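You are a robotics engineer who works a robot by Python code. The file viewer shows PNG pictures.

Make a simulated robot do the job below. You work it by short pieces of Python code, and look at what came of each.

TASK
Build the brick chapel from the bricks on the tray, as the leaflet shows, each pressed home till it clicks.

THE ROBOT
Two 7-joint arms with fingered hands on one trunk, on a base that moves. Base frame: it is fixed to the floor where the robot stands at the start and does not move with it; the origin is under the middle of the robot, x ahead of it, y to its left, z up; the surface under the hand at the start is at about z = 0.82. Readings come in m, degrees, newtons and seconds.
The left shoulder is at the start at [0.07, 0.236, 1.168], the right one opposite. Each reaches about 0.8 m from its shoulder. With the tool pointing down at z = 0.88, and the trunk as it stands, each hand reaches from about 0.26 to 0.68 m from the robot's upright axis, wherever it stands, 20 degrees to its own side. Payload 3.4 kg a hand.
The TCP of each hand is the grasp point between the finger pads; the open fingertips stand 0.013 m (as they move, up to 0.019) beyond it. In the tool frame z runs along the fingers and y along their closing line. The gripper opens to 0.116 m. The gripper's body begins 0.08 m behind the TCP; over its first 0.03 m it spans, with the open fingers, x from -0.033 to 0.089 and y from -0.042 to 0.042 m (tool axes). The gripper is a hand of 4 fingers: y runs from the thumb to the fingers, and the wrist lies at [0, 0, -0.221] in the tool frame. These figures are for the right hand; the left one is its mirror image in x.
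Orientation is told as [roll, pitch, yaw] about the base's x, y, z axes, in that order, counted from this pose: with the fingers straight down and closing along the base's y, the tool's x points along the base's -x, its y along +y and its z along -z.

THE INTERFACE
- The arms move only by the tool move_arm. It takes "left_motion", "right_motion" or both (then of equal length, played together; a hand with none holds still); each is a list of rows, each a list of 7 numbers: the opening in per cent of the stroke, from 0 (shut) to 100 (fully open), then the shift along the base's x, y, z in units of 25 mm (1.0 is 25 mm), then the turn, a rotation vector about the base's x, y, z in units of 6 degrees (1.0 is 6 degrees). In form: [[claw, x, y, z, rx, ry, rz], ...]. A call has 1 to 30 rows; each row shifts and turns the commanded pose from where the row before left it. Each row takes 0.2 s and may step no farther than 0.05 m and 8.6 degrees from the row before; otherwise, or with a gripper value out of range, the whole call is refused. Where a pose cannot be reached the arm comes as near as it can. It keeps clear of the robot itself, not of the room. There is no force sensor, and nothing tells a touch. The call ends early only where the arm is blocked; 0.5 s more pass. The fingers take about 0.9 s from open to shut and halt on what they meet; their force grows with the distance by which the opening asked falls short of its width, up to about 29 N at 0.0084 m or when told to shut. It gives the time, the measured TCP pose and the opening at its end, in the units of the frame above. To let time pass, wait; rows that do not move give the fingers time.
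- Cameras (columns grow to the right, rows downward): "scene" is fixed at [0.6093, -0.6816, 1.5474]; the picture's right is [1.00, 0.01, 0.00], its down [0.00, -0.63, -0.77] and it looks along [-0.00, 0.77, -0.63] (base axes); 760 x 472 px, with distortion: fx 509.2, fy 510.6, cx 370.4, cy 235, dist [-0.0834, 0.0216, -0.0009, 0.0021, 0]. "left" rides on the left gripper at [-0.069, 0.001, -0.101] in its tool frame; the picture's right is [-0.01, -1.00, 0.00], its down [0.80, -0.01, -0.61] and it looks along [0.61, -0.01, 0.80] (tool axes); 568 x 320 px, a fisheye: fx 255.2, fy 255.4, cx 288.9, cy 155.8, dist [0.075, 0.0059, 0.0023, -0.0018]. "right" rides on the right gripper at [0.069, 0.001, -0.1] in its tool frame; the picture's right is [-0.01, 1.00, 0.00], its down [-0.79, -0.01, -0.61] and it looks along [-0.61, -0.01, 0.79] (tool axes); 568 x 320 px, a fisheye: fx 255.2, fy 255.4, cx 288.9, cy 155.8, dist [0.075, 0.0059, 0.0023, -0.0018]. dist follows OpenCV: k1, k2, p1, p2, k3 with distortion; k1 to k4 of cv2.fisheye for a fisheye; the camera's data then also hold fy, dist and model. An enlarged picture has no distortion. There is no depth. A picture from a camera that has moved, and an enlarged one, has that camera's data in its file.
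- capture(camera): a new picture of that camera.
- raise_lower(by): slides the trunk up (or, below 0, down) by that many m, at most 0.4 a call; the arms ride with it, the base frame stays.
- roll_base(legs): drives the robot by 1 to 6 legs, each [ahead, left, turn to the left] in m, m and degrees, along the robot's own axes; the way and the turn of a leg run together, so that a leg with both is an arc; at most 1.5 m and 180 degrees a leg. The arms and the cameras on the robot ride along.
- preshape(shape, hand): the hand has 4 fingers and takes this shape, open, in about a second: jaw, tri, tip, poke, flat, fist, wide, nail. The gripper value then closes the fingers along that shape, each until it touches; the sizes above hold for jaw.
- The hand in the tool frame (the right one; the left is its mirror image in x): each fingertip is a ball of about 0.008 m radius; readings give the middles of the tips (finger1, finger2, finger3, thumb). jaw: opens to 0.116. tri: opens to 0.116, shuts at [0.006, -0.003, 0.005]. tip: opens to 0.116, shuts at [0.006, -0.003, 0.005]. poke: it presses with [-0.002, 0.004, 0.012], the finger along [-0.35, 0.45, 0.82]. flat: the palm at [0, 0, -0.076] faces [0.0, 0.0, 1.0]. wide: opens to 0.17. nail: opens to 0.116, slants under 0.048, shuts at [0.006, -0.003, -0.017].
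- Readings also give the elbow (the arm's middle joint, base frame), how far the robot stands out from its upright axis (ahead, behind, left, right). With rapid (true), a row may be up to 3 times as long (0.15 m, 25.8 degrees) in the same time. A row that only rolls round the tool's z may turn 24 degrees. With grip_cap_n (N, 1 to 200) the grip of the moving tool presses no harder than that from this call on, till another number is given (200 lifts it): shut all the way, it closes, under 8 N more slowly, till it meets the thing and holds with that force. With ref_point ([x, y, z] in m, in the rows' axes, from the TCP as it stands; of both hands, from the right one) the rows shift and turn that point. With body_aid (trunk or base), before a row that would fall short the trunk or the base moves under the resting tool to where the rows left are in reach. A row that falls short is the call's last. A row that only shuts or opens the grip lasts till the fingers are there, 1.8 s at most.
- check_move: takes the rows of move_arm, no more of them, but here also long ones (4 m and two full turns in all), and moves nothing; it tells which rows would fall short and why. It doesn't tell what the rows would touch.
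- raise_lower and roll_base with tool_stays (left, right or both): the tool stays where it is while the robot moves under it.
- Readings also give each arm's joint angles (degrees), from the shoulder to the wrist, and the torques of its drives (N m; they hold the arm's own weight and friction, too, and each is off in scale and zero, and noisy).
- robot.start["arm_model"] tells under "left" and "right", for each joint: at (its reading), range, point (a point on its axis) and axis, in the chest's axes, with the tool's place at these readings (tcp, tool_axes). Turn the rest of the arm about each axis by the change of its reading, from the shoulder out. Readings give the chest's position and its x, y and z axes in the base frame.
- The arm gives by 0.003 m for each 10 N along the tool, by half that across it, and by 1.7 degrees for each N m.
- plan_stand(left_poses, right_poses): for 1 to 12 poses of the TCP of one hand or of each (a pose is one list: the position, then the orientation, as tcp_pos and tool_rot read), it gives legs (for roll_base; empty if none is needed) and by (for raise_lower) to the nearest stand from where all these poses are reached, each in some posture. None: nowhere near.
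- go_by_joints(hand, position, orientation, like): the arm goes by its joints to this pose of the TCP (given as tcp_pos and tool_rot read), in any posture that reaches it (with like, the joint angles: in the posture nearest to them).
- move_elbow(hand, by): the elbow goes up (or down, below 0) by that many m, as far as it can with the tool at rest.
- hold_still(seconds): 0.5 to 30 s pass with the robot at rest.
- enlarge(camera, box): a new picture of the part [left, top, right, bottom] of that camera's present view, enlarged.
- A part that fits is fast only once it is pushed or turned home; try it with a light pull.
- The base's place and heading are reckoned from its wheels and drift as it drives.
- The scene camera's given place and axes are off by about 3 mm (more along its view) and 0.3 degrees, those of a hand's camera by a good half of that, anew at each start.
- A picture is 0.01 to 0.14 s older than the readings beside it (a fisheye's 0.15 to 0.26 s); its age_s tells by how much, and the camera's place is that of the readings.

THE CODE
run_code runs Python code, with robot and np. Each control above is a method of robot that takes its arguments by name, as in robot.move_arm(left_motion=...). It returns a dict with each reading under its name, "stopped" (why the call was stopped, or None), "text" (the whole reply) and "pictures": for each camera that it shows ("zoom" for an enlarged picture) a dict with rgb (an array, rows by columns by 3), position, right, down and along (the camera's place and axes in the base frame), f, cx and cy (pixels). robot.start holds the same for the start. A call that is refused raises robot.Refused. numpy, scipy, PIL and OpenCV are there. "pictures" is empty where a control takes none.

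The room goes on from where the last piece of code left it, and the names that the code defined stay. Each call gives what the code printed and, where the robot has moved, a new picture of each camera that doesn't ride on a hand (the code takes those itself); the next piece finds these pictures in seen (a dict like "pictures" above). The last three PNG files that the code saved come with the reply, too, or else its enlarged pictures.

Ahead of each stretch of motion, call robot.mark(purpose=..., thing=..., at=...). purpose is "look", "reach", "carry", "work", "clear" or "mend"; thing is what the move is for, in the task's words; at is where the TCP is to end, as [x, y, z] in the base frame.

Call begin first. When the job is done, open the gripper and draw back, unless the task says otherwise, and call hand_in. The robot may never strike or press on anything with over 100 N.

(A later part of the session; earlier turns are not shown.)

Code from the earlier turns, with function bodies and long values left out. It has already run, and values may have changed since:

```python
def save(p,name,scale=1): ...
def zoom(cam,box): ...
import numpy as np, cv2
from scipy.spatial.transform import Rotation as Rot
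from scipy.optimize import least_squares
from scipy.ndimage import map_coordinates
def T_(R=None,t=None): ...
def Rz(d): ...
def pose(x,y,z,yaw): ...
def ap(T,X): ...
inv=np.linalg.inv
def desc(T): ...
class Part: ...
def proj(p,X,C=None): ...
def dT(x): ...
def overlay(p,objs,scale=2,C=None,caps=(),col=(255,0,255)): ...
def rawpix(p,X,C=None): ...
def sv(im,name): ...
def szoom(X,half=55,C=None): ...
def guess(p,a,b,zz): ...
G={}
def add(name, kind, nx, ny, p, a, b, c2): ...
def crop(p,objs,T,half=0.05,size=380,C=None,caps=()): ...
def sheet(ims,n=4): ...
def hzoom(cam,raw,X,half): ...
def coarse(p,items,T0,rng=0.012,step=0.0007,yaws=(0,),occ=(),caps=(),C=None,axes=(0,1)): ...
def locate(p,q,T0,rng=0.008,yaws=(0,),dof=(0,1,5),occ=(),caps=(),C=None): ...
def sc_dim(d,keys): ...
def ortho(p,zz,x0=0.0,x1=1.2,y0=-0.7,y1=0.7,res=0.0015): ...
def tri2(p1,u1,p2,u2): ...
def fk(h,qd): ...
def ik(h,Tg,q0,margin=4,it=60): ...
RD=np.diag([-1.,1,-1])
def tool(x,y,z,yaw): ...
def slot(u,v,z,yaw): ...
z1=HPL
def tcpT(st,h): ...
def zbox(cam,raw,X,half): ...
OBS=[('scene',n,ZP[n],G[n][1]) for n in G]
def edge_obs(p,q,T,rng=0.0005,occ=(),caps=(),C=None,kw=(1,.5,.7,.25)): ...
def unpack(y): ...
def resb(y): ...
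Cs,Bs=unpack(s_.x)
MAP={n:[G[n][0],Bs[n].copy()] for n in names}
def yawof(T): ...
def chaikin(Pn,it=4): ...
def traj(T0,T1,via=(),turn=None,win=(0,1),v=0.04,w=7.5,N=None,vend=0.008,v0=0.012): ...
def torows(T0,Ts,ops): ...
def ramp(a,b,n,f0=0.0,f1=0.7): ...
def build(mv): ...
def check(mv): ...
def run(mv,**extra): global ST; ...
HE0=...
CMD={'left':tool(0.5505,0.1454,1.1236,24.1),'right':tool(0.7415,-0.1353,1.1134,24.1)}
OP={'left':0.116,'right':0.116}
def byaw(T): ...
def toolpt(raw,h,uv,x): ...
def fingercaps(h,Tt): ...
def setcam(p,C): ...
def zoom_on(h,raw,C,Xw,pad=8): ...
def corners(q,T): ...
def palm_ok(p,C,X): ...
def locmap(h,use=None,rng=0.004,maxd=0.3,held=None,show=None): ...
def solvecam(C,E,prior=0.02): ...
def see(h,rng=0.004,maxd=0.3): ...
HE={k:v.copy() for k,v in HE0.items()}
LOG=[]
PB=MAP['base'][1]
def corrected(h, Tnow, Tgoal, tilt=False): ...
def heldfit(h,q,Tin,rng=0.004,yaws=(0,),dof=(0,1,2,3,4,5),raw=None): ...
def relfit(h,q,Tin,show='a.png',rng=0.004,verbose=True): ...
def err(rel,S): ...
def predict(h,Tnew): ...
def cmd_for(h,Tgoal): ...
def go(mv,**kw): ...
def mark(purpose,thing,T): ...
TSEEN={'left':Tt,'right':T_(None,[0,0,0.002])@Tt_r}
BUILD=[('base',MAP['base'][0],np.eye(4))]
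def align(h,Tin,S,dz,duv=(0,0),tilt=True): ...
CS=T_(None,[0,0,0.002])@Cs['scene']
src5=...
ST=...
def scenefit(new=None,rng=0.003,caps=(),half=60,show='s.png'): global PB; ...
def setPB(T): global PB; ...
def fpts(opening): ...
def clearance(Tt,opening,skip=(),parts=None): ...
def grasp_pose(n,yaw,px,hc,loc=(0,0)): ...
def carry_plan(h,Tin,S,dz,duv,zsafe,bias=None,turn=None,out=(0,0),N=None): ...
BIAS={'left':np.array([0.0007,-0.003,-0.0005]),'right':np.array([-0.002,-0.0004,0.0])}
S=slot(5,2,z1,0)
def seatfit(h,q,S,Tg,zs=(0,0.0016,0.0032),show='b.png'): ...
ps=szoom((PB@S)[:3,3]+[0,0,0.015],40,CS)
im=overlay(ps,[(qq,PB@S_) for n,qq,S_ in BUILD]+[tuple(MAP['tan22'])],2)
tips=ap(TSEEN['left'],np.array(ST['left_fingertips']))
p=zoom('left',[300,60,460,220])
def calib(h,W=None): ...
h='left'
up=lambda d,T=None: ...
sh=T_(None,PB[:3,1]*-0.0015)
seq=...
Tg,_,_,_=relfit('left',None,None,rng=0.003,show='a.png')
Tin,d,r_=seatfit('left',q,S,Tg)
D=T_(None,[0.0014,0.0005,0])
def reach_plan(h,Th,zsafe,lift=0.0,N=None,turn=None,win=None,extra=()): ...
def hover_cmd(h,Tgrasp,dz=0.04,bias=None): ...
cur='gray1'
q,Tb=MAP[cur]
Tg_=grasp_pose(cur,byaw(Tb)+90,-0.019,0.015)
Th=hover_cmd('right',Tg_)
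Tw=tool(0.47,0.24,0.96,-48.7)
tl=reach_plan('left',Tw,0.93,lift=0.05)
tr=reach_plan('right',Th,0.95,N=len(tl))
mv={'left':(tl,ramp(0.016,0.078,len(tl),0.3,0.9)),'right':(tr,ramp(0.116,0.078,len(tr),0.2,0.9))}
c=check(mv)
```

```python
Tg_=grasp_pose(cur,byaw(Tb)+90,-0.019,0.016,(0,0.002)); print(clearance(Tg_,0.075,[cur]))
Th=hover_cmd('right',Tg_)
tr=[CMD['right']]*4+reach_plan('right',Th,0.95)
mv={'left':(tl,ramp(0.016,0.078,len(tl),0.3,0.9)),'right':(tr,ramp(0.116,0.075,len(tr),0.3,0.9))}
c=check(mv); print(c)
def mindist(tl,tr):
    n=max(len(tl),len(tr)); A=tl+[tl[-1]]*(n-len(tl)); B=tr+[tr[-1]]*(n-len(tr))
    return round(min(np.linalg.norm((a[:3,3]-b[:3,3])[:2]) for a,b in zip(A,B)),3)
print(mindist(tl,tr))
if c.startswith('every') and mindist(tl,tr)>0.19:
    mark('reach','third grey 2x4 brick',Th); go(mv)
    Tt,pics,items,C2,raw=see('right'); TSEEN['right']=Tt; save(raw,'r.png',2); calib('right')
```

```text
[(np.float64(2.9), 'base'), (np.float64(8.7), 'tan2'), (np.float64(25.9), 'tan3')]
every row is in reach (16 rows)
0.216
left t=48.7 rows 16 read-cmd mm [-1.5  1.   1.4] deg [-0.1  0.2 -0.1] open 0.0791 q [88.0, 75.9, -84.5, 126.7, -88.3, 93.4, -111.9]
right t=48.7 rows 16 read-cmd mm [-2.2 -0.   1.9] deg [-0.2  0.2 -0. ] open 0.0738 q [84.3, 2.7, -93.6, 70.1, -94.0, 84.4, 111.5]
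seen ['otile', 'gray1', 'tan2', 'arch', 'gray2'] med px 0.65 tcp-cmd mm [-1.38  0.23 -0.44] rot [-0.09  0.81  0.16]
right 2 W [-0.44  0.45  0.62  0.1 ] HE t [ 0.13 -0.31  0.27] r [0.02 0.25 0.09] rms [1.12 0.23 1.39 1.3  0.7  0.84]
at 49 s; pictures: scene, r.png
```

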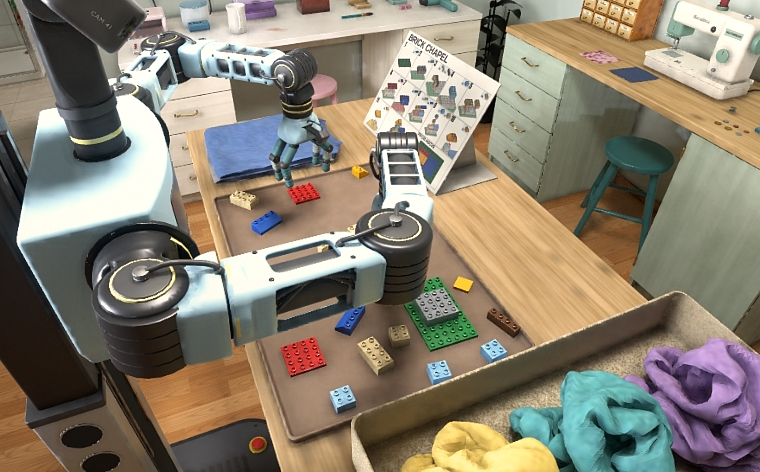

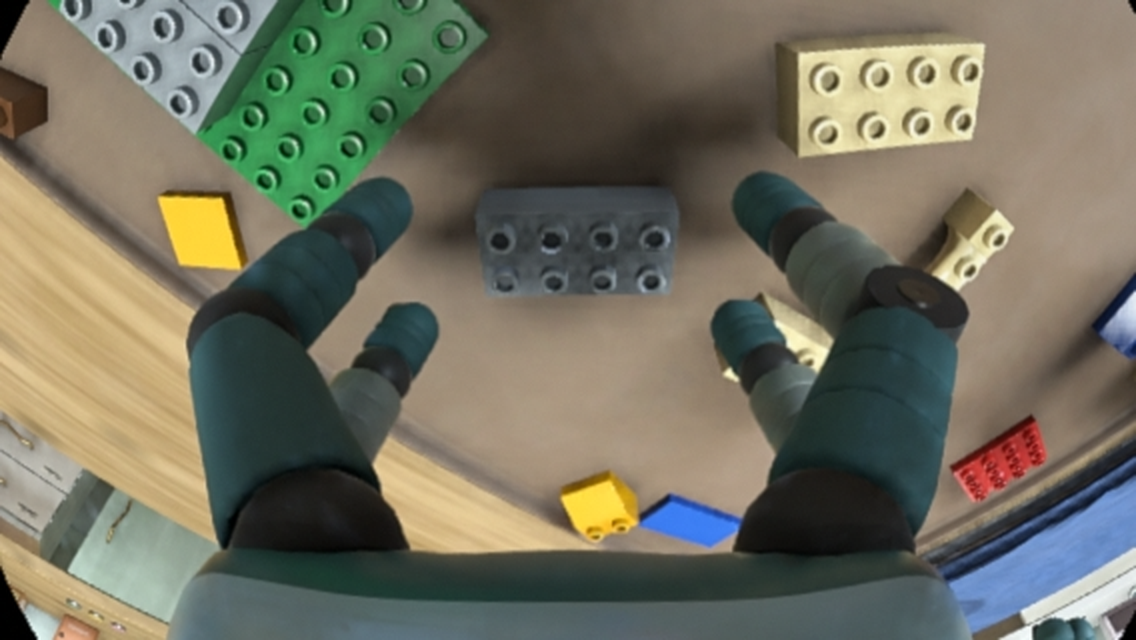

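```python
Tp_,i1=scenefit('gray3',0.003,show=None)
if i1['inl']>0.6: setPB(Tp_)
LOG.pop(); Tt,pics,items,C2,raw=see('right'); TSEEN['right']=Tt
def pick(h,n,Tg_,op0,op1,cap,label):
    Tc=corrected(h,TSEEN[h],Tg_)
    tl=traj(CMD[h],Tc,via=[Tc[:3,3]+[0,0,0.026]],vend=0.005,v=0.016)
    mv={h:(tl+[Tc,Tc],[op0]*(len(tl)+1)+[op1])}
    c=check(mv); assert c.startswith('every'),c
    mark('reach',label,Tc); go(mv,grip_cap_n=cap)
    print(ST[h+'_fingertips'],ST[h+'_joint torques'])
    q,Tb=MAP[n]
    best=None
    for dz in (0.002,0.0,0.004):
        Tin,info,p=heldfit(h,q,inv(Tg_)@T_(None,[0,0,-dz])@Tb,rng=0.003)
        if best is None or info['inl']>best[1]['inl']: best=(Tin,info,p)
        if info['inl']>0.85: break
    Tin,info,p=best
    print('in hand',desc(inv(T_(RD))@Tin),info)
    sv(overlay(p,[(q,Tin)],1.4,caps=fingercaps(h,np.eye(4))),'g.png')
    return Tin,info
h='right'
print(clearance(Tg_,0.075,[cur]))
Tin,info=pick(h,cur,Tg_,0.075,0.058,5,'third grey 2x4 brick')
```

```text
plate moved pos mm [ 1.39 -0.45  0.  ] rpy [0.   0.   0.21] {'n': 1903, 'med': 0.112, 'inl': 0.72}
{'n': 518, 'med': 0.085, 'inl': 0.72} z only: off slot (u,v,z) mm [0.   0.   0.09] rot deg [0. 0. 0.]
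{'n': 518, 'med': 0.09, 'inl': 0.74} tilt: off slot (u,v,z) mm [-0.  -0.   0.1] rot deg [ 0.08 -0.01  0.  ]
seen ['otile', 'gray1', 'tan2', 'arch', 'gray2'] med px 0.39 tcp-cmd mm [-1.87 -0.43  0.29] rot [ 0.17  0.36 -0.11]
[(np.float64(4.1), 'base'), (np.float64(8.7), 'tan2'), (np.float64(25.9), 'tan3')]
right t=51.1 rows 5 read-cmd mm [-1.1 -0.9  0.6] deg [-0.1  0.1 -0.1] open 0.0586 q [80.5, 1.6, -96.0, 67.2, -96.3, 80.5, 110.3]
[[0.0194, 0.0362, 0.005], [-0.0185, 0.0388, 0.0046], [-0.0191, -0.0378, 0.0042], [0.0187, -0.0369, 0.004]] [14.39, -0.38, 5.91, -0.41, -0.26, 0.1, -0.04]
in hand pos mm [ 16.95  -0.37 -21.86] rpy [ -0.8   -0.46 -89.99] {'n': 470, 'med': 0.09, 'inl': 0.89}
at 51 s; pictures: scene, g.png
```

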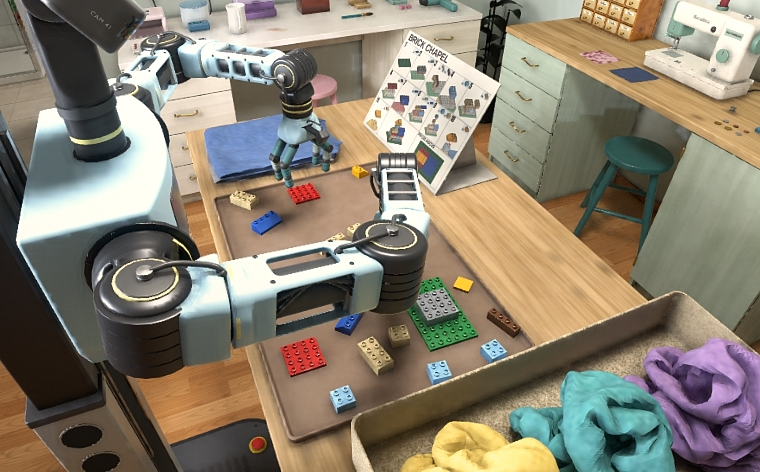

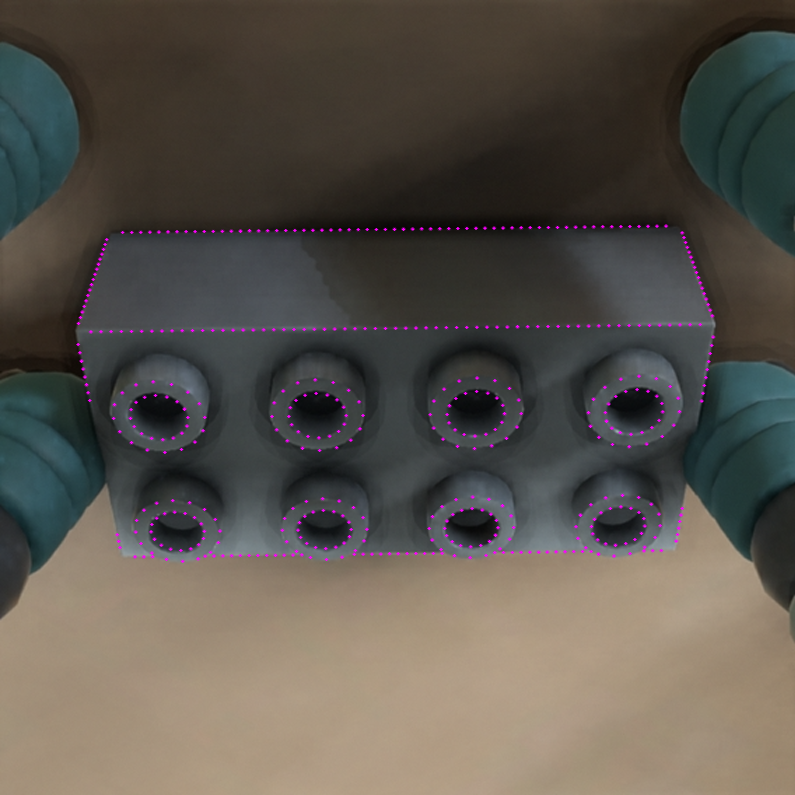

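```python
def slot_for(Tin,u,v,z,toolyaw):
    by=byaw(T_(Rz(toolyaw)@RD)@Tin)-byaw(PB); return slot(u,v,z,90*np.round(by/90))
def carry(h,n,Tin,S,dz,duv,zsafe,label,bias=None,turn=None,out=(0,0),other=None):
    tl,Tw=carry_plan(h,Tin,S,dz,duv,zsafe,bias,turn,out)
    mv={h:(tl,OP[h])}
    if other: mv.update(other)
    c=check(mv); assert c.startswith('every'),c
    MAP.pop(n,None); mark('carry',label,tl[-1]); go(mv); TSEEN[h]=Tw
    Tg,Tin,rel,_=relfit(h,G[n][0],Tin); d,r_=err(rel,S); print(ST[h+'_joint torques'],ST[h+'_fingertips'])
    return Tg,Tin,rel
S=slot_for(Tin,8,3,z1,110.5); print(desc(S))
print(clearance(PB@S@inv(Tin),0.078,['base','gray1']))
Tg,Tin,rel=carry(h,cur,Tin,S,0.011,(0.004,0),0.915,'third grey 2x4 brick',bias=(-0.002,-0.0004,0))
```

```text
pos mm [48.   0.   6.4] rpy [ 0.  0. 90.]
[(np.float64(12.6), 'gray2'), (np.float64(13.0), 'gray3'), (np.float64(16.2), 'tan22')]
right t=53.9 rows 11 read-cmd mm [-0.9  0.5  1.7] deg [-0.1  0.1 -0.3] open 0.058 q [82.5, 36.8, -94.3, 89.1, -96.0, 81.2, 56.6]
build {'n': 1894, 'med': 0.07, 'inl': 0.9} tcp-cmd mm [-0.56 -1.96  0.06] rot [-0.31  0.4  -0.43]
held {'n': 185, 'med': 0.136, 'inl': 0.71} in hand pos mm [ 19.76  -0.35 -21.65] rpy [ -1.3   -1.66 -90.69]
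off slot (u,v,z) mm [ 3.22  0.74 11.21] rot deg [ 1.16 -1.46 -1.14]
[14.81, 0.88, 7.02, -0.22, -0.13, 0.06, -0.04] [[0.019, 0.0366, 0.0054], [-0.0193, 0.037, 0.0048], [-0.0184, -0.0378, 0.0049], [0.0187, -0.0369, 0.004]]
at 54 s; pictures: scene, a.png
```

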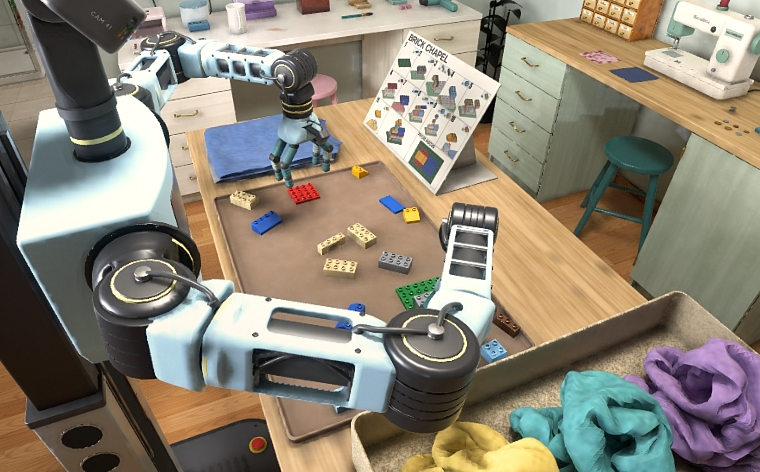

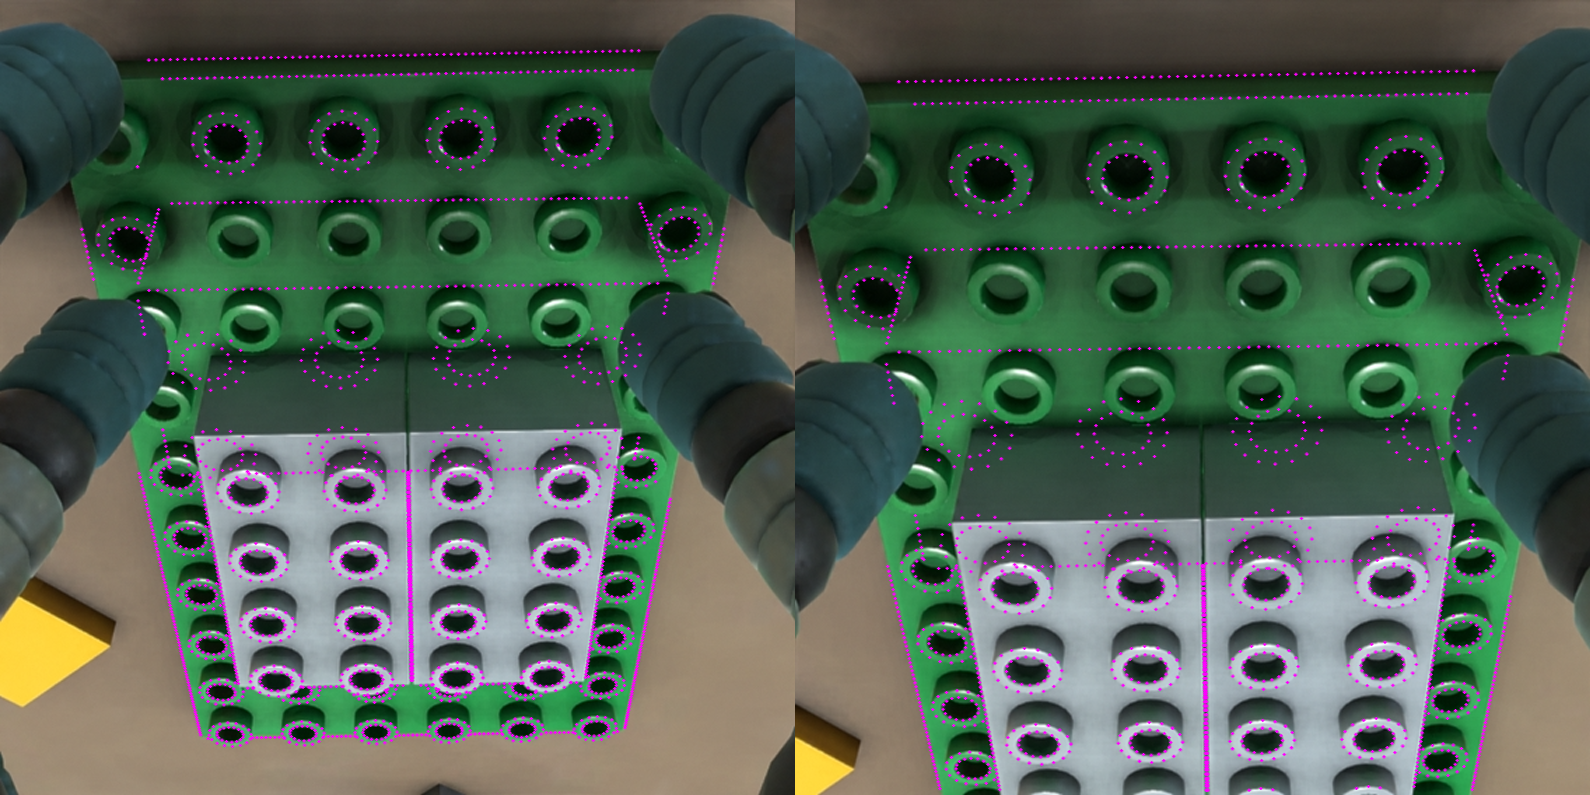

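```python
def scenepart(n,T,rng=0.005,yaws=(0,)):
    q=G[n][0]; p=szoom(T[:3,3]+[0,0,0.01],55,CS); setcam(p,CS)
    T2,info=locate(p,q,T,rng,yaws=yaws); print(n,'moved',desc(inv(T)@T2),info); return T2,info,p
T2,info,p=scenepart(cur,Tb,yaws=(-4,0,4)); MAP[cur]=[q,T2]; Tb=T2
Tg_=grasp_pose(cur,byaw(Tb)+90,-0.019,0.0145,(0,0.002)); print(clearance(Tg_,0.075,[cur]))
Th=hover_cmd('right',Tg_,bias=(-0.0019,-0.0004,0.0003))
tr=reach_plan('right',Th,0.91,lift=0.035)
mv={'right':(tr,ramp(0.058,0.075,len(tr),0.2,0.9))}; c=check(mv); print(c)
assert c.startswith('every')
mark('mend','third grey 2x4 brick',Th); go(mv)
Tt,pics,items,C2,raw=see('right'); TSEEN['right']=Tt
Tin,info=pick(h,cur,Tg_,0.075,0.048,6,'third grey 2x4 brick')
```

```text
gray1 moved pos mm [3.56 0.03 0.  ] rpy [0.   0.   0.06] {'n': 552, 'med': 0.078, 'inl': 0.93}
[(np.float64(1.4), 'base'), (np.float64(11.2), 'tan2'), (np.float64(27.9), 'tan3')]
every row is in reach (9 rows)
right t=56.3 rows 9 read-cmd mm [-0.9  1.1 -0.2] deg [-0.1 -0.1  0. ] open 0.0739 q [82.6, 2.6, -92.7, 69.2, -96.0, 84.5, 110.8]
seen ['otile', 'tan2', 'arch', 'gray2', 'gray1'] med px 0.39 tcp-cmd mm [-0.78  0.26  0.04] rot [ 0.07  0.13 -0.18]
right t=58.9 rows 5 read-cmd mm [-1.   0.1  1.7] deg [-0.1 -0.1 -0.2] open 0.0513 q [79.0, 1.9, -95.1, 67.0, -98.3, 80.7, 110.0]
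[[0.0187, 0.0319, 0.0052], [-0.0188, 0.0366, 0.005], [-0.0191, -0.0368, 0.0053], [0.0195, -0.0325, 0.0052]] [13.34, -0.48, 4.64, 0.03, -0.06, 0.0, 0.0]
in hand pos mm [ 18.81  -1.06 -20.01] rpy [ -0.65  -0.16 -89.76] {'n': 450, 'med': 0.073, 'inl': 0.91}
at 59 s; pictures: scene, g.png
```

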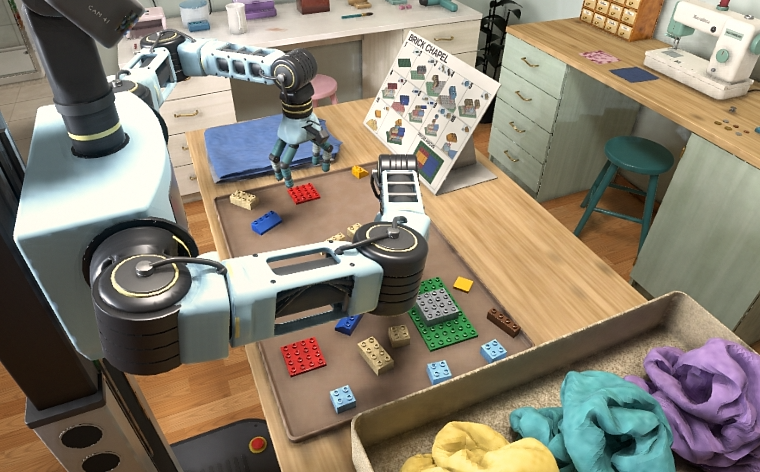

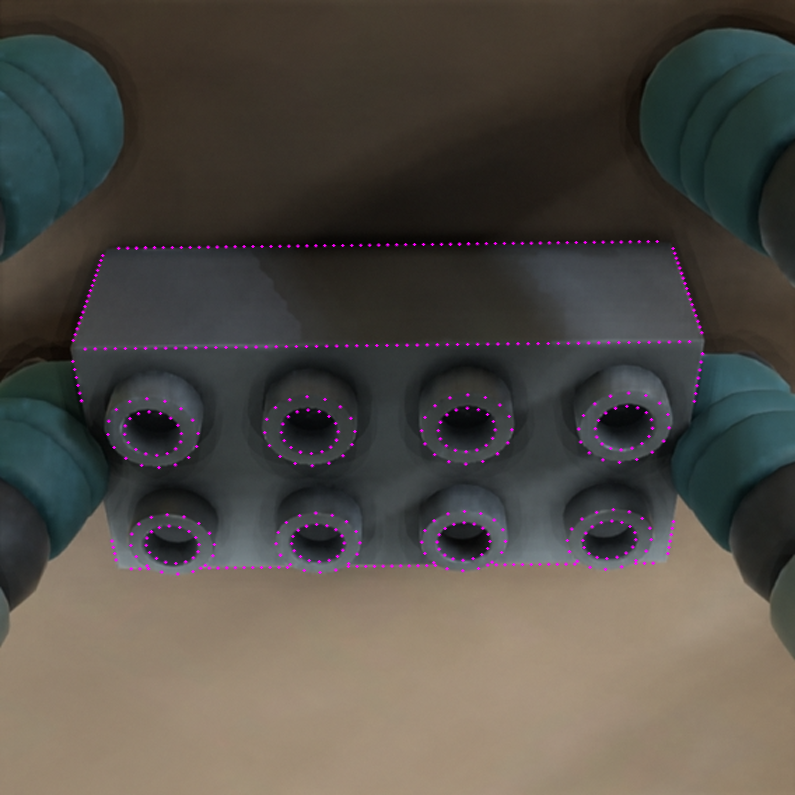

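```python
Tl=T_(None,[0,0,0.032])@CMD[h]
mark('carry','third grey 2x4 brick',Tl); go({h:(traj(CMD[h],Tl,v0=0.008,vend=0.012),OP[h])})
def heldz(h,q,Tin,zs=(0,-0.002,-0.004,0.002),show='g.png'):
    best=None; raw=robot.capture(camera=h)['pictures'][h]
    for dz in zs:
        T,info,p=heldfit(h,q,T_(None,[0,0,-dz])@Tin,rng=0.0021,raw=raw)
        sc=info['inl']*min(1,info['n']/(0.5*len(q.X)))
        if best is None or sc>best[3]: best=(T,info,p,sc)
        if info['inl']>0.88 and sc>0.8: break
    T,info,p,_=best; print('in hand',desc(inv(T_(RD))@T),info)
    if show: sv(overlay(p,[(q,T)],1.4,caps=fingercaps(h,np.eye(4))),show)
    return T,info
Tin,info=heldz(h,q,Tin); print(ST[h+'_fingertips'])
```

```text
right t=60.0 rows 3 read-cmd mm [-0.4  0.5  0.5] deg [-0.2 -0.  -0.2] open 0.0499 q [81.9, 2.4, -93.1, 68.6, -96.4, 83.9, 110.6]
in hand pos mm [ 18.86  -0.96 -22.3 ] rpy [ -0.9   -0.22 -89.7 ] {'n': 445, 'med': 0.074, 'inl': 0.91}
[[0.0187, 0.0319, 0.0052], [-0.0196, 0.0353, 0.0045], [-0.0199, -0.0349, 0.0051], [0.0195, -0.0325, 0.0052]]
at 60 s; pictures: scene, g.png
```

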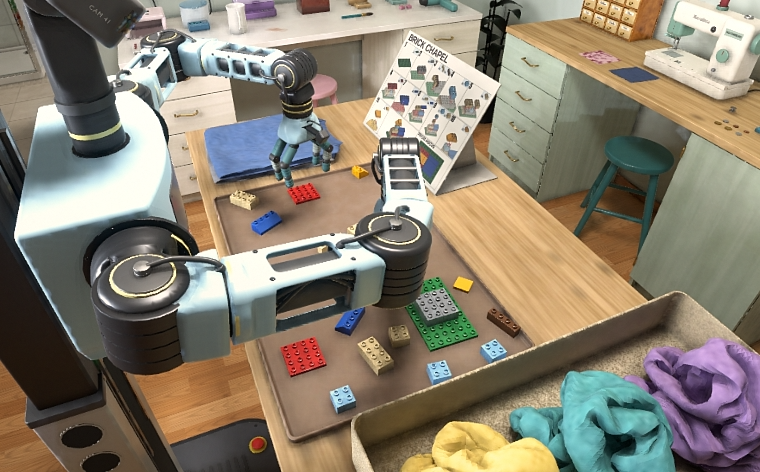

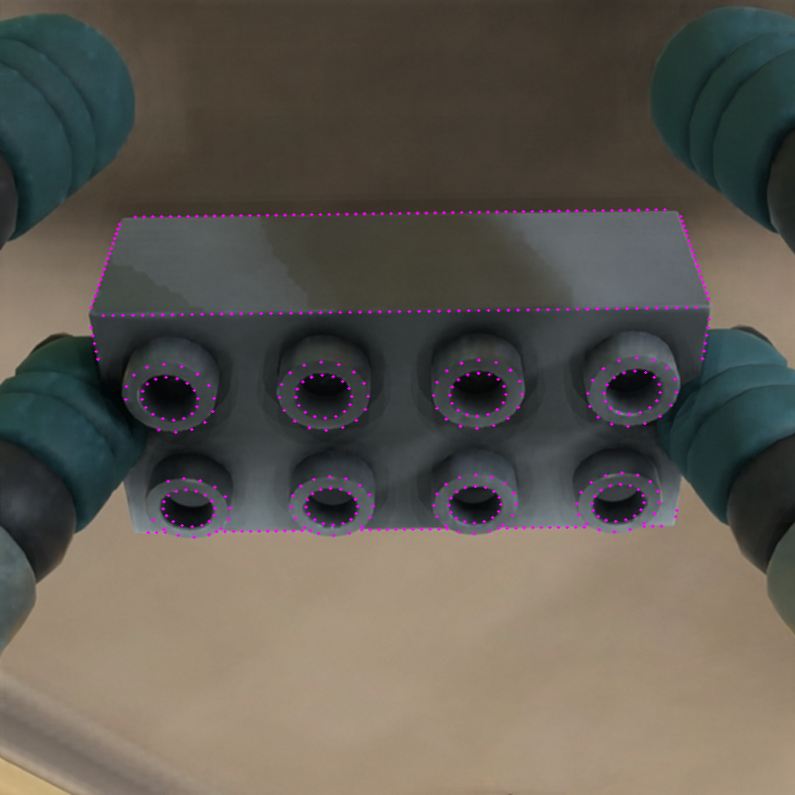

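```python
S=slot_for(Tin,8,3,z1,110.5)
Tg,Tin,rel=carry(h,cur,Tin,S,0.010,(0.0035,0),0.905,'third grey 2x4 brick',bias=(-0.0006,-0.002,0))
```

```text
right t=63.4 rows 10 read-cmd mm [-1.8 -0.5  1.8] deg [-0.4 -0.1 -0.1] open 0.0493 q [81.3, 36.8, -93.6, 89.4, -97.2, 81.3, 57.2]
build {'n': 1696, 'med': 0.066, 'inl': 0.86} tcp-cmd mm [-1.55 -1.93  0.46] rot [-0.41  0.27 -0.32]
held {'n': 403, 'med': 0.06, 'inl': 0.97} in hand pos mm [ 18.82  -1.19 -21.83] rpy [ -0.46  -0.38 -89.97]
off slot (u,v,z) mm [ 3.26 -0.68 10.83] rot deg [-0.01 -0.74 -0.59]
[14.68, 0.46, 7.23, -0.28, -0.1, 0.07, -0.06] [[0.0187, 0.0319, 0.0052], [-0.0193, 0.0336, 0.0049], [-0.019, -0.0338, 0.0052], [0.0195, -0.0325, 0.0052]]
at 63 s; pictures: scene, a.png
```

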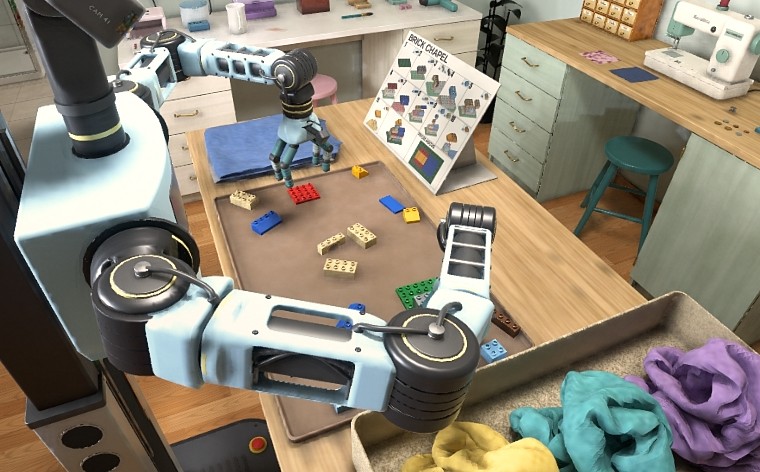

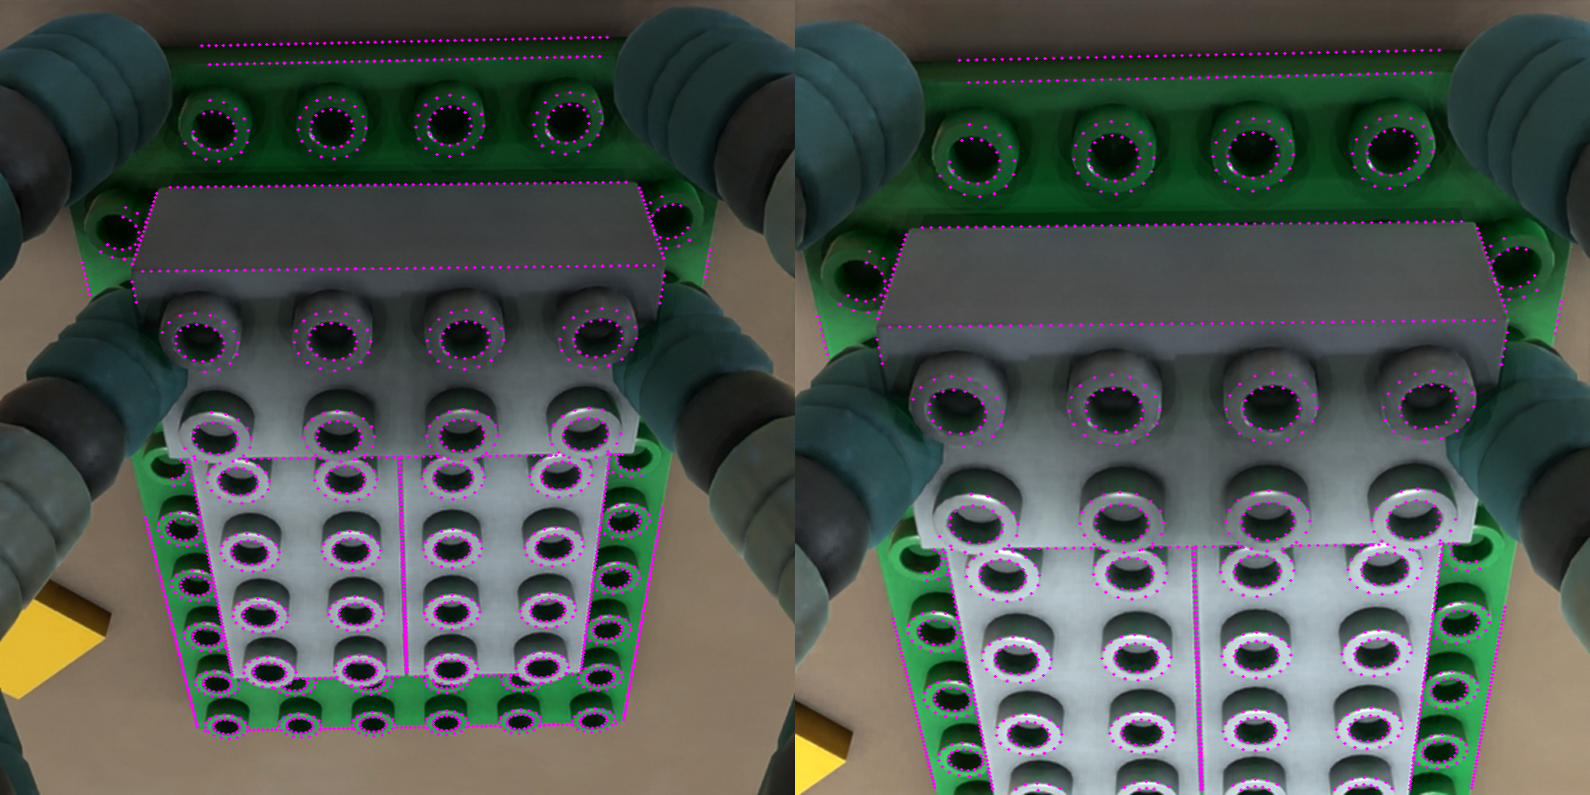

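```python
def setdown(h,q,Tin,S,label,duv=(0,0),dz=0.0032):
    T1=align(h,Tin,S,0.0060,duv,tilt=False); T2=align(h,Tin,S,dz,duv,tilt=False)
    tl=traj(CMD[h],T1,N=2,v=0.004)+[T2]
    mark('carry',label,T2); go({h:(tl,OP[h])})
    Tg,Tin,rel,_=relfit(h,q,Tin,rng=0.002); d,r_=err(rel,S); print(ST[h+'_joint torques'],ST[h+'_fingertips'])
    return Tg,Tin,rel,d,r_
def press(h,q,S,depth,label,op=None,cap=None,shift=(0,0),exp=0.005):
    Tc=T_(None,PB[:3,:3]@np.array([shift[0],shift[1],-depth]))@CMD[h]
    tl=traj(CMD[h],Tc,v=0.004,vend=0.002,v0=0.003)
    mark('work',label,Tc); go({h:(tl,OP[h] if op is None else op)},**({} if cap is None else dict(grip_cap_n=cap)))
    TSEEN[h]=T_(None,[0,0,exp])@TSEEN[h]
    return seatcheck(h,q,S)
def seatcheck(h,q,S):
    BUILD.append(('tmp',Part('tile',1,1),slot(5,3,-0.05,0)));BUILD.pop()
    Tg,_,_,_=relfit(h,None,None,rng=0.003,show='a.png',extra=[(q,T_(None,[0,0,0.002])@S)])
    T,d,r_=seatfit(h,q,S,Tg); print('in hand',desc(inv(T_(RD))@T)); print(ST[h+'_joint torques'],ST[h+'_fingertips'])
    return Tg,T,d,r_
src5=src5.replace("dzs=(0,0.002,-0.002,0.004,0.006,0.008)):","dzs=(0,0.002,-0.002,0.004,0.006,0.008),extra=()):").replace("occ=[] if q is None else [(q,Tin)]","occ=[(a,Tg@b) for a,b in extra] if q is None else [(q,Tin)]")
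exec(src5)
Tg,Tin,rel,d,r_=setdown(h,q,Tin,S,'third grey 2x4 brick',(0.0002,0))
if np.hypot(d[0],d[1])<0.8 and abs(r_[2])<1:
    Tg,Tin,d,r_=press(h,q,S,0.011,'third grey 2x4 brick',op=0.040,cap=14)
```

```text
right t=64.7 rows 3 read-cmd mm [-2.1  0.9  2.9] deg [-0.2 -0.1 -0.2] open 0.0504 q [80.6, 36.0, -93.9, 88.5, -97.6, 80.6, 56.7]
build {'n': 1774, 'med': 0.076, 'inl': 0.88} tcp-cmd mm [-1.65 -2.07  1.79] rot [-0.39  0.27 -0.4 ]
held {'n': 432, 'med': 0.058, 'inl': 0.98} in hand pos mm [ 18.85  -1.39 -23.07] rpy [ -0.42  -0.39 -89.96]
off slot (u,v,z) mm [0.25 0.07 3.3 ] rot deg [-0.   -0.69 -0.07]
[12.58, 0.57, 5.19, -0.45, -0.01, 0.03, -0.06] [[0.0187, 0.0319, 0.0052], [-0.0188, 0.0347, 0.0039], [-0.0197, -0.0354, 0.0053], [0.0195, -0.0325, 0.0052]]
right t=65.9 rows 3 read-cmd mm [-2.2  0.9  6. ] deg [ 0.3  0.1 -0.2] open 0.0451 q [79.7, 35.7, -94.0, 87.6, -97.9, 79.4, 56.2]
build {'n': 1662, 'med': 0.086, 'inl': 0.89} tcp-cmd mm [-1.62 -1.11  5.56] rot [ 0.05  0.29 -0.29]
seat {'n': 378, 'med': 0.049, 'inl': 0.94} top off slot (u,v,z) mm [-0.18 -0.01  2.89] rot deg [ 0.4  -1.47 -0.14]
in hand pos mm [ 17.76  -1.02 -16.37] rpy [ -1.62  -0.65 -90.13]
[8.55, 0.33, 2.41, -0.43, -0.22, 0.17, -0.05] [[0.0196, 0.0282, 0.0047], [-0.0188, 0.0347, 0.0039], [-0.0196, -0.0349, 0.0038], [0.0185, -0.028, 0.0041]]
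at 66 s; pictures: scene, a.png, b.png
```

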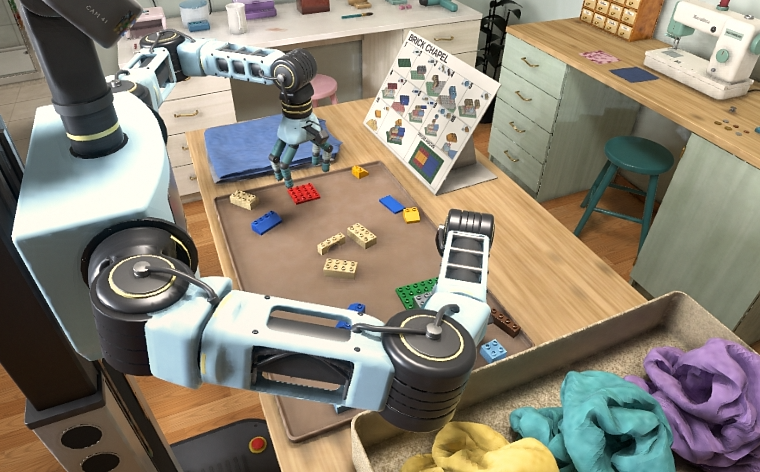

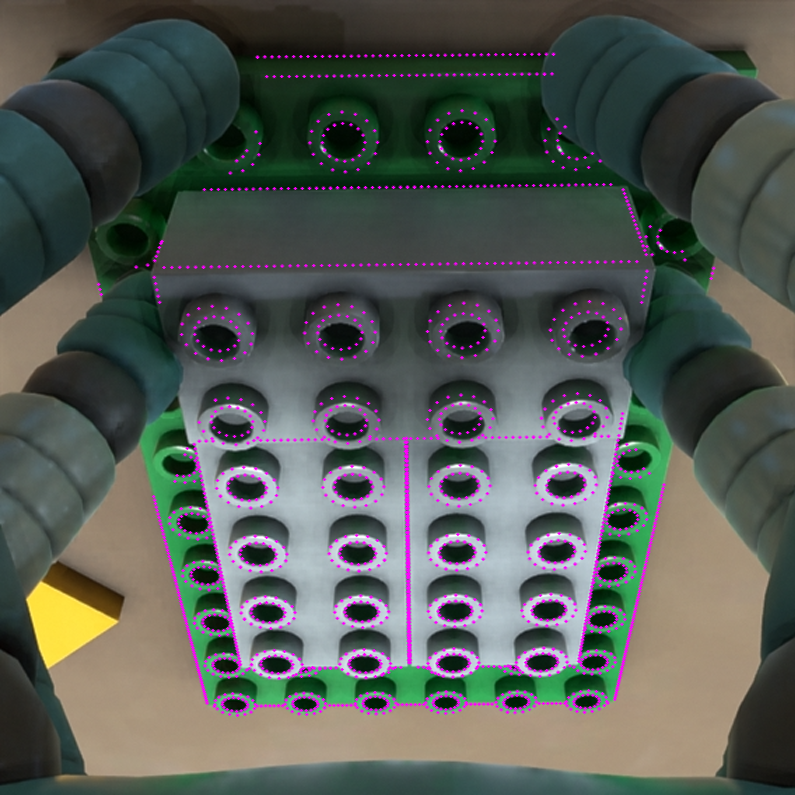

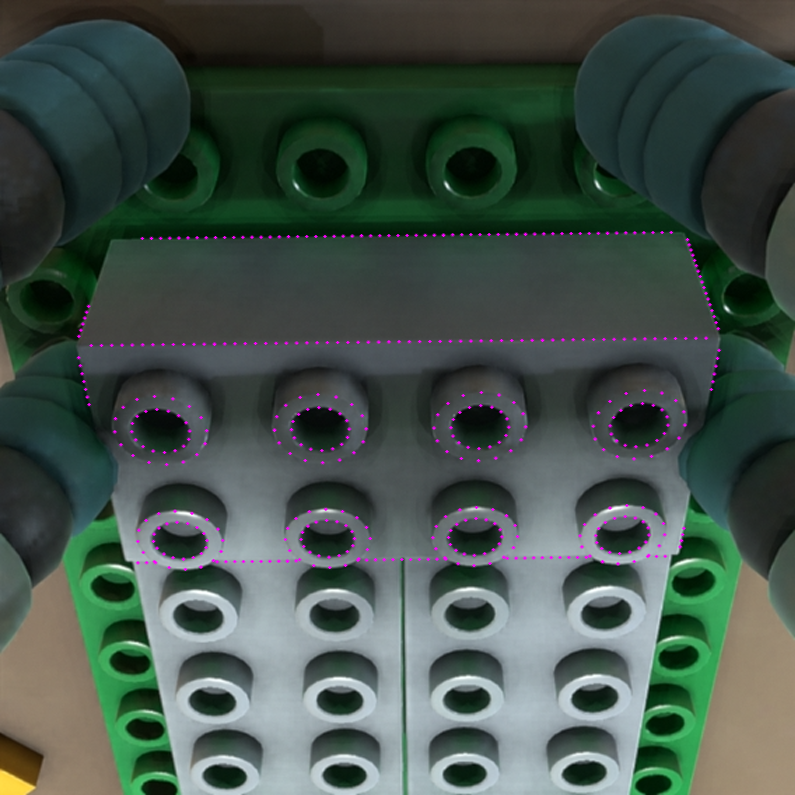

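```python
def toppress(h,q,S,label,px,oprel,oppress,bias,force=0.0065,loc=(0,0),tipz=None,unload=0.0):
    """let go, bring the tips of the pair at tool x=px onto the part's top, press"""
    R=CMD[h][:3,:3]; top=q.h
    c=ap(PB@S,[loc[0],loc[1],top]); 
    zc=(0.0136 if len(q.studs) else 0.0136) if tipz is None else tipz      # TCP over the top when the tips stand on it
    Pseat=c+[0,0,zc]-R@np.array([px,0,0])-np.array(bias)
    free=Pseat+[0,0,0.0039+(0.0072 if len(q.studs) else 0.004)]
    a=CMD[h][:3,3]+[0,0,unload]; o0=OP[h]
    pts=[];ops=[]
    if unload>0: pts.append(a);ops.append(o0)
    pts.append(a+[0,0,0.0005]);ops.append(oprel)
    pts.append(np.r_[a[:2],a[2]+0.55*(free[2]-a[2])]);ops.append(oprel)
    pts.append(np.r_[(a[:2]+free[:2])/2,free[2]]);ops.append(oprel)
    n=max(1,int(np.ceil((oprel-oppress)/0.024)))
    for k in range(1,n+1):
        pts.append(free+[0,0,0.001 if k<n else -0.0005]);ops.append(oprel+(oppress-oprel)*k/n)
    end=Pseat-[0,0,force]; L=free[2]-end[2]; m=int(np.ceil(L/0.0045))
    for k in range(1,m+1):
        s=k/m; pts.append(free+(end-free)*(s*(1.25-0.25*s)));ops.append(oppress)
    mv={h:([T_(R,p) for p in pts],ops)}; c_=check(mv); assert c_.startswith('every'),c_
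    mark('work',label,mv[h][0][-1]); go(mv)
    TSEEN[h]=T_(TSEEN[h][:3,:3],Pseat+bias)
    return seatcheck(h,q,S)
Tg,Tin,d,r_=toppress(h,q,S,'third grey 2x4 brick',-0.019,0.074,0.016,(-0.0016,-0.002,0.0008),unload=0.005)
```

```text
right t=70.0 rows 11 read-cmd mm [-2.4  0.8  8.7] deg [ 0.3 -0.1 -0.3] open 0.0164 q [80.7, 36.2, -93.1, 88.4, -97.4, 81.0, 56.3]
build {'n': 1159, 'med': 0.057, 'inl': 0.91} tcp-cmd mm [-2.44 -2.17  6.88] rot [ 0.01  0.17 -0.41]
seat {'n': 150, 'med': 0.054, 'inl': 0.89} top off slot (u,v,z) mm [-0.11 -0.06 -0.07] rot deg [ 0.25  0.69 -0.03]
in hand pos mm [ 19.16  -0.82 -32.47] rpy [  0.62  -0.4  -89.9 ]
[6.62, -0.33, 1.8, -0.37, -0.25, -0.13, -0.06] [[0.019, 0.014, 0.0057], [-0.019, 0.0144, 0.0026], [-0.0192, -0.0136, 0.0027], [0.0186, -0.0154, 0.0038]]
at 70 s; pictures: scene, a.png, b.png
```

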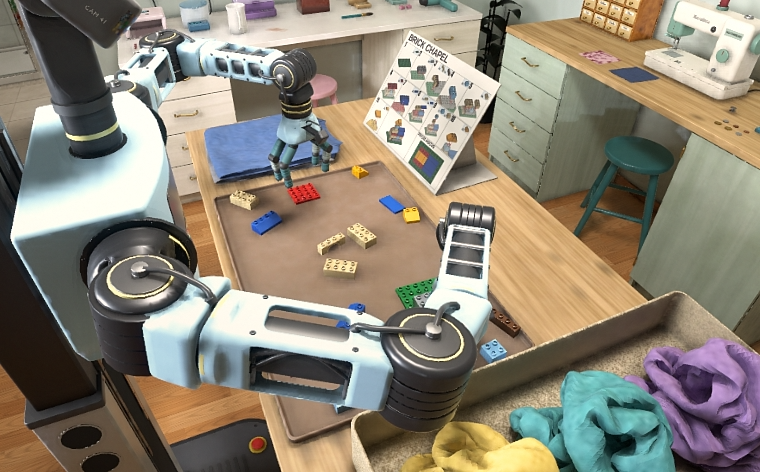

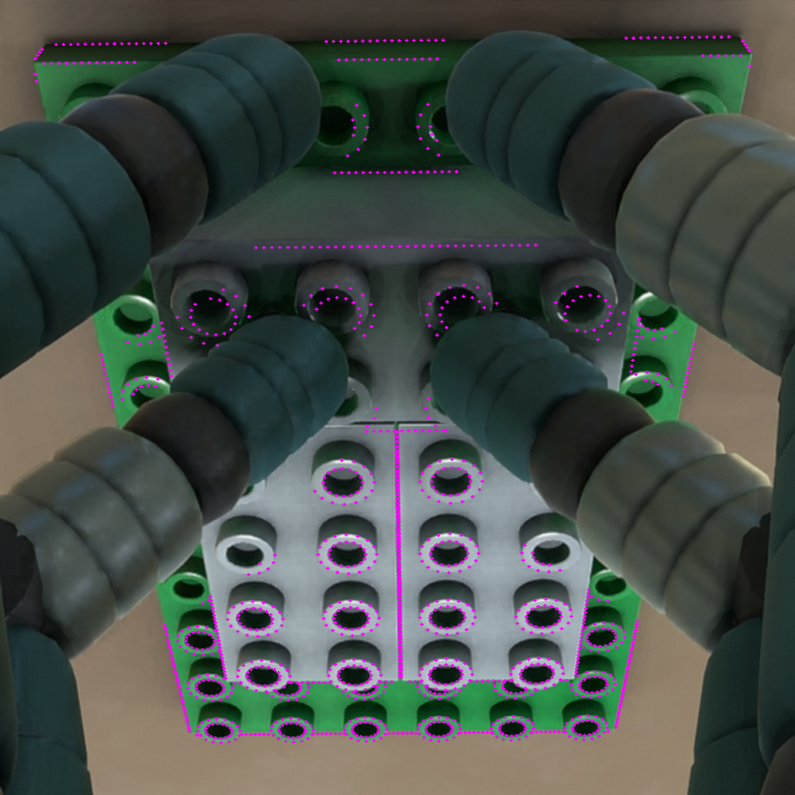

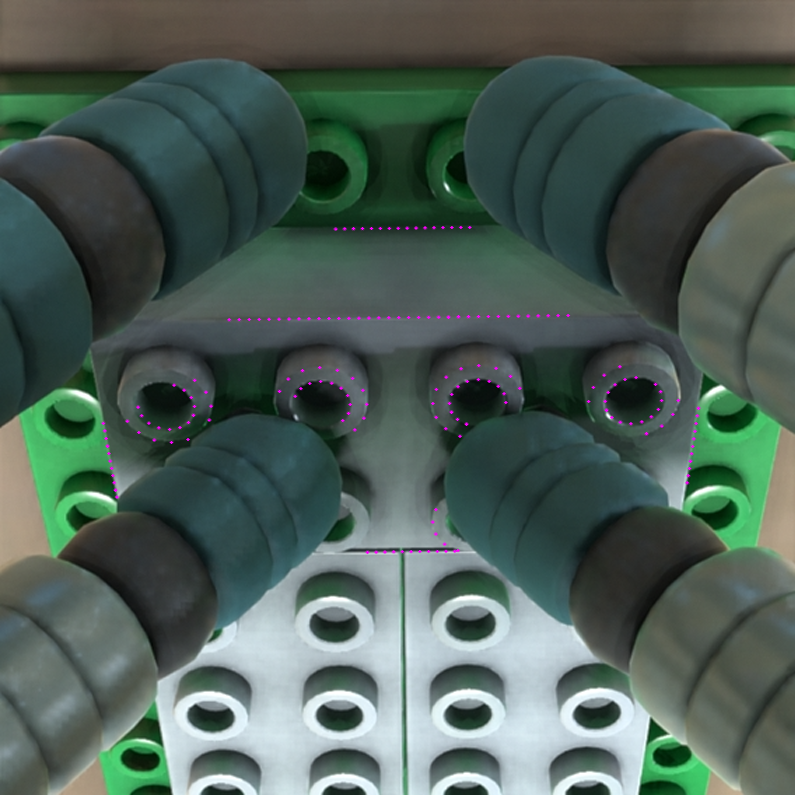

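```python
BUILD.append((cur,q,S)); setPB(PB)
Z2=T_(None,[0,0,0.002])
def pick_obs(c,n):
    p=[o for o in OBS if o[0]==c and o[1]==n][0][2]; p=dict(p); return setcam(p,Z2@Cs[c])
TAB2=pose(0,0,0,22.96)
def section(p,t0,zz,ns,axis=0,wid=0.01):
    out=0
    for dt in np.linspace(-wid,wid,9):
        X=np.stack([ns,ns*0+t0+dt,ns*0+zz],1) if axis==0 else np.stack([ns*0+t0+dt,ns,ns*0+zz],1)
        u=proj(p,ap(TAB2,X)); out=out+np.stack([map_coordinates(np.asarray(p['rgb'],float)[...,c],[u[:,1],u[:,0]],order=1) for c in range(3)],-1)/9
    return out
for n in ['brown','otile','os1','os2','lb1','lb2','lb3','tan4','red1','red2','btile']: print(n,np.round(ap(inv(TAB2),MAP[n][1][:3,3])*1000,1))
ns=np.arange(0.765,0.805,0.00005); zs=np.arange(0.840,0.812,-0.00005)
ims=[]
for c in ['scene','right2','right0']:
    p=pick_obs(c,'otile'); ims.append(np.stack([section(p,-0.325 if c!='right2' else -0.31,zz,ns,wid=0.004) for zz in zs[::4]]).repeat(4,0))
im=np.vstack([np.hstack(ims[:2]),np.hstack([ims[2],(ims[0]+ims[1]+ims[2])/3])]).astype(np.uint8).copy()
for k in range(4):
    ox=(k%2)*len(ns); oy=(k//2)*ims[0].shape[0]
    for n_ in np.arange(0.77,0.805,0.005): cv2.putText(im,'|%d'%round(n_*1000),(ox+int((n_-0.765)/0.00005)-2,oy+15),0,0.45,(255,255,0),1)
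    for z_ in np.arange(0.815,0.84,0.005): cv2.putText(im,'-%d'%round(z_*1000),(ox,oy+int((0.840-z_)/0.00005)+4),0,0.45,(255,255,0),1)
sv(im,'a.png')
```

```text
brown [ 764.7 -402.9  822. ]
otile [ 750.9 -284.1  822. ]
os1 [752.2 -47.5 822. ]
os2 [714.1 174.1 822. ]
lb1 [ 436.9 -439.   822. ]
lb2 [ 602.8 -453.9  822. ]
lb3 [ 710.4 -452.8  822. ]
tan4 [406.4 163.  822. ]
red1 [ 403.8 -329.2  822. ]
red2 [549.7 142.2 822. ]
btile [732.7  16.9 822. ]
at 70 s; pictures: a.png
```

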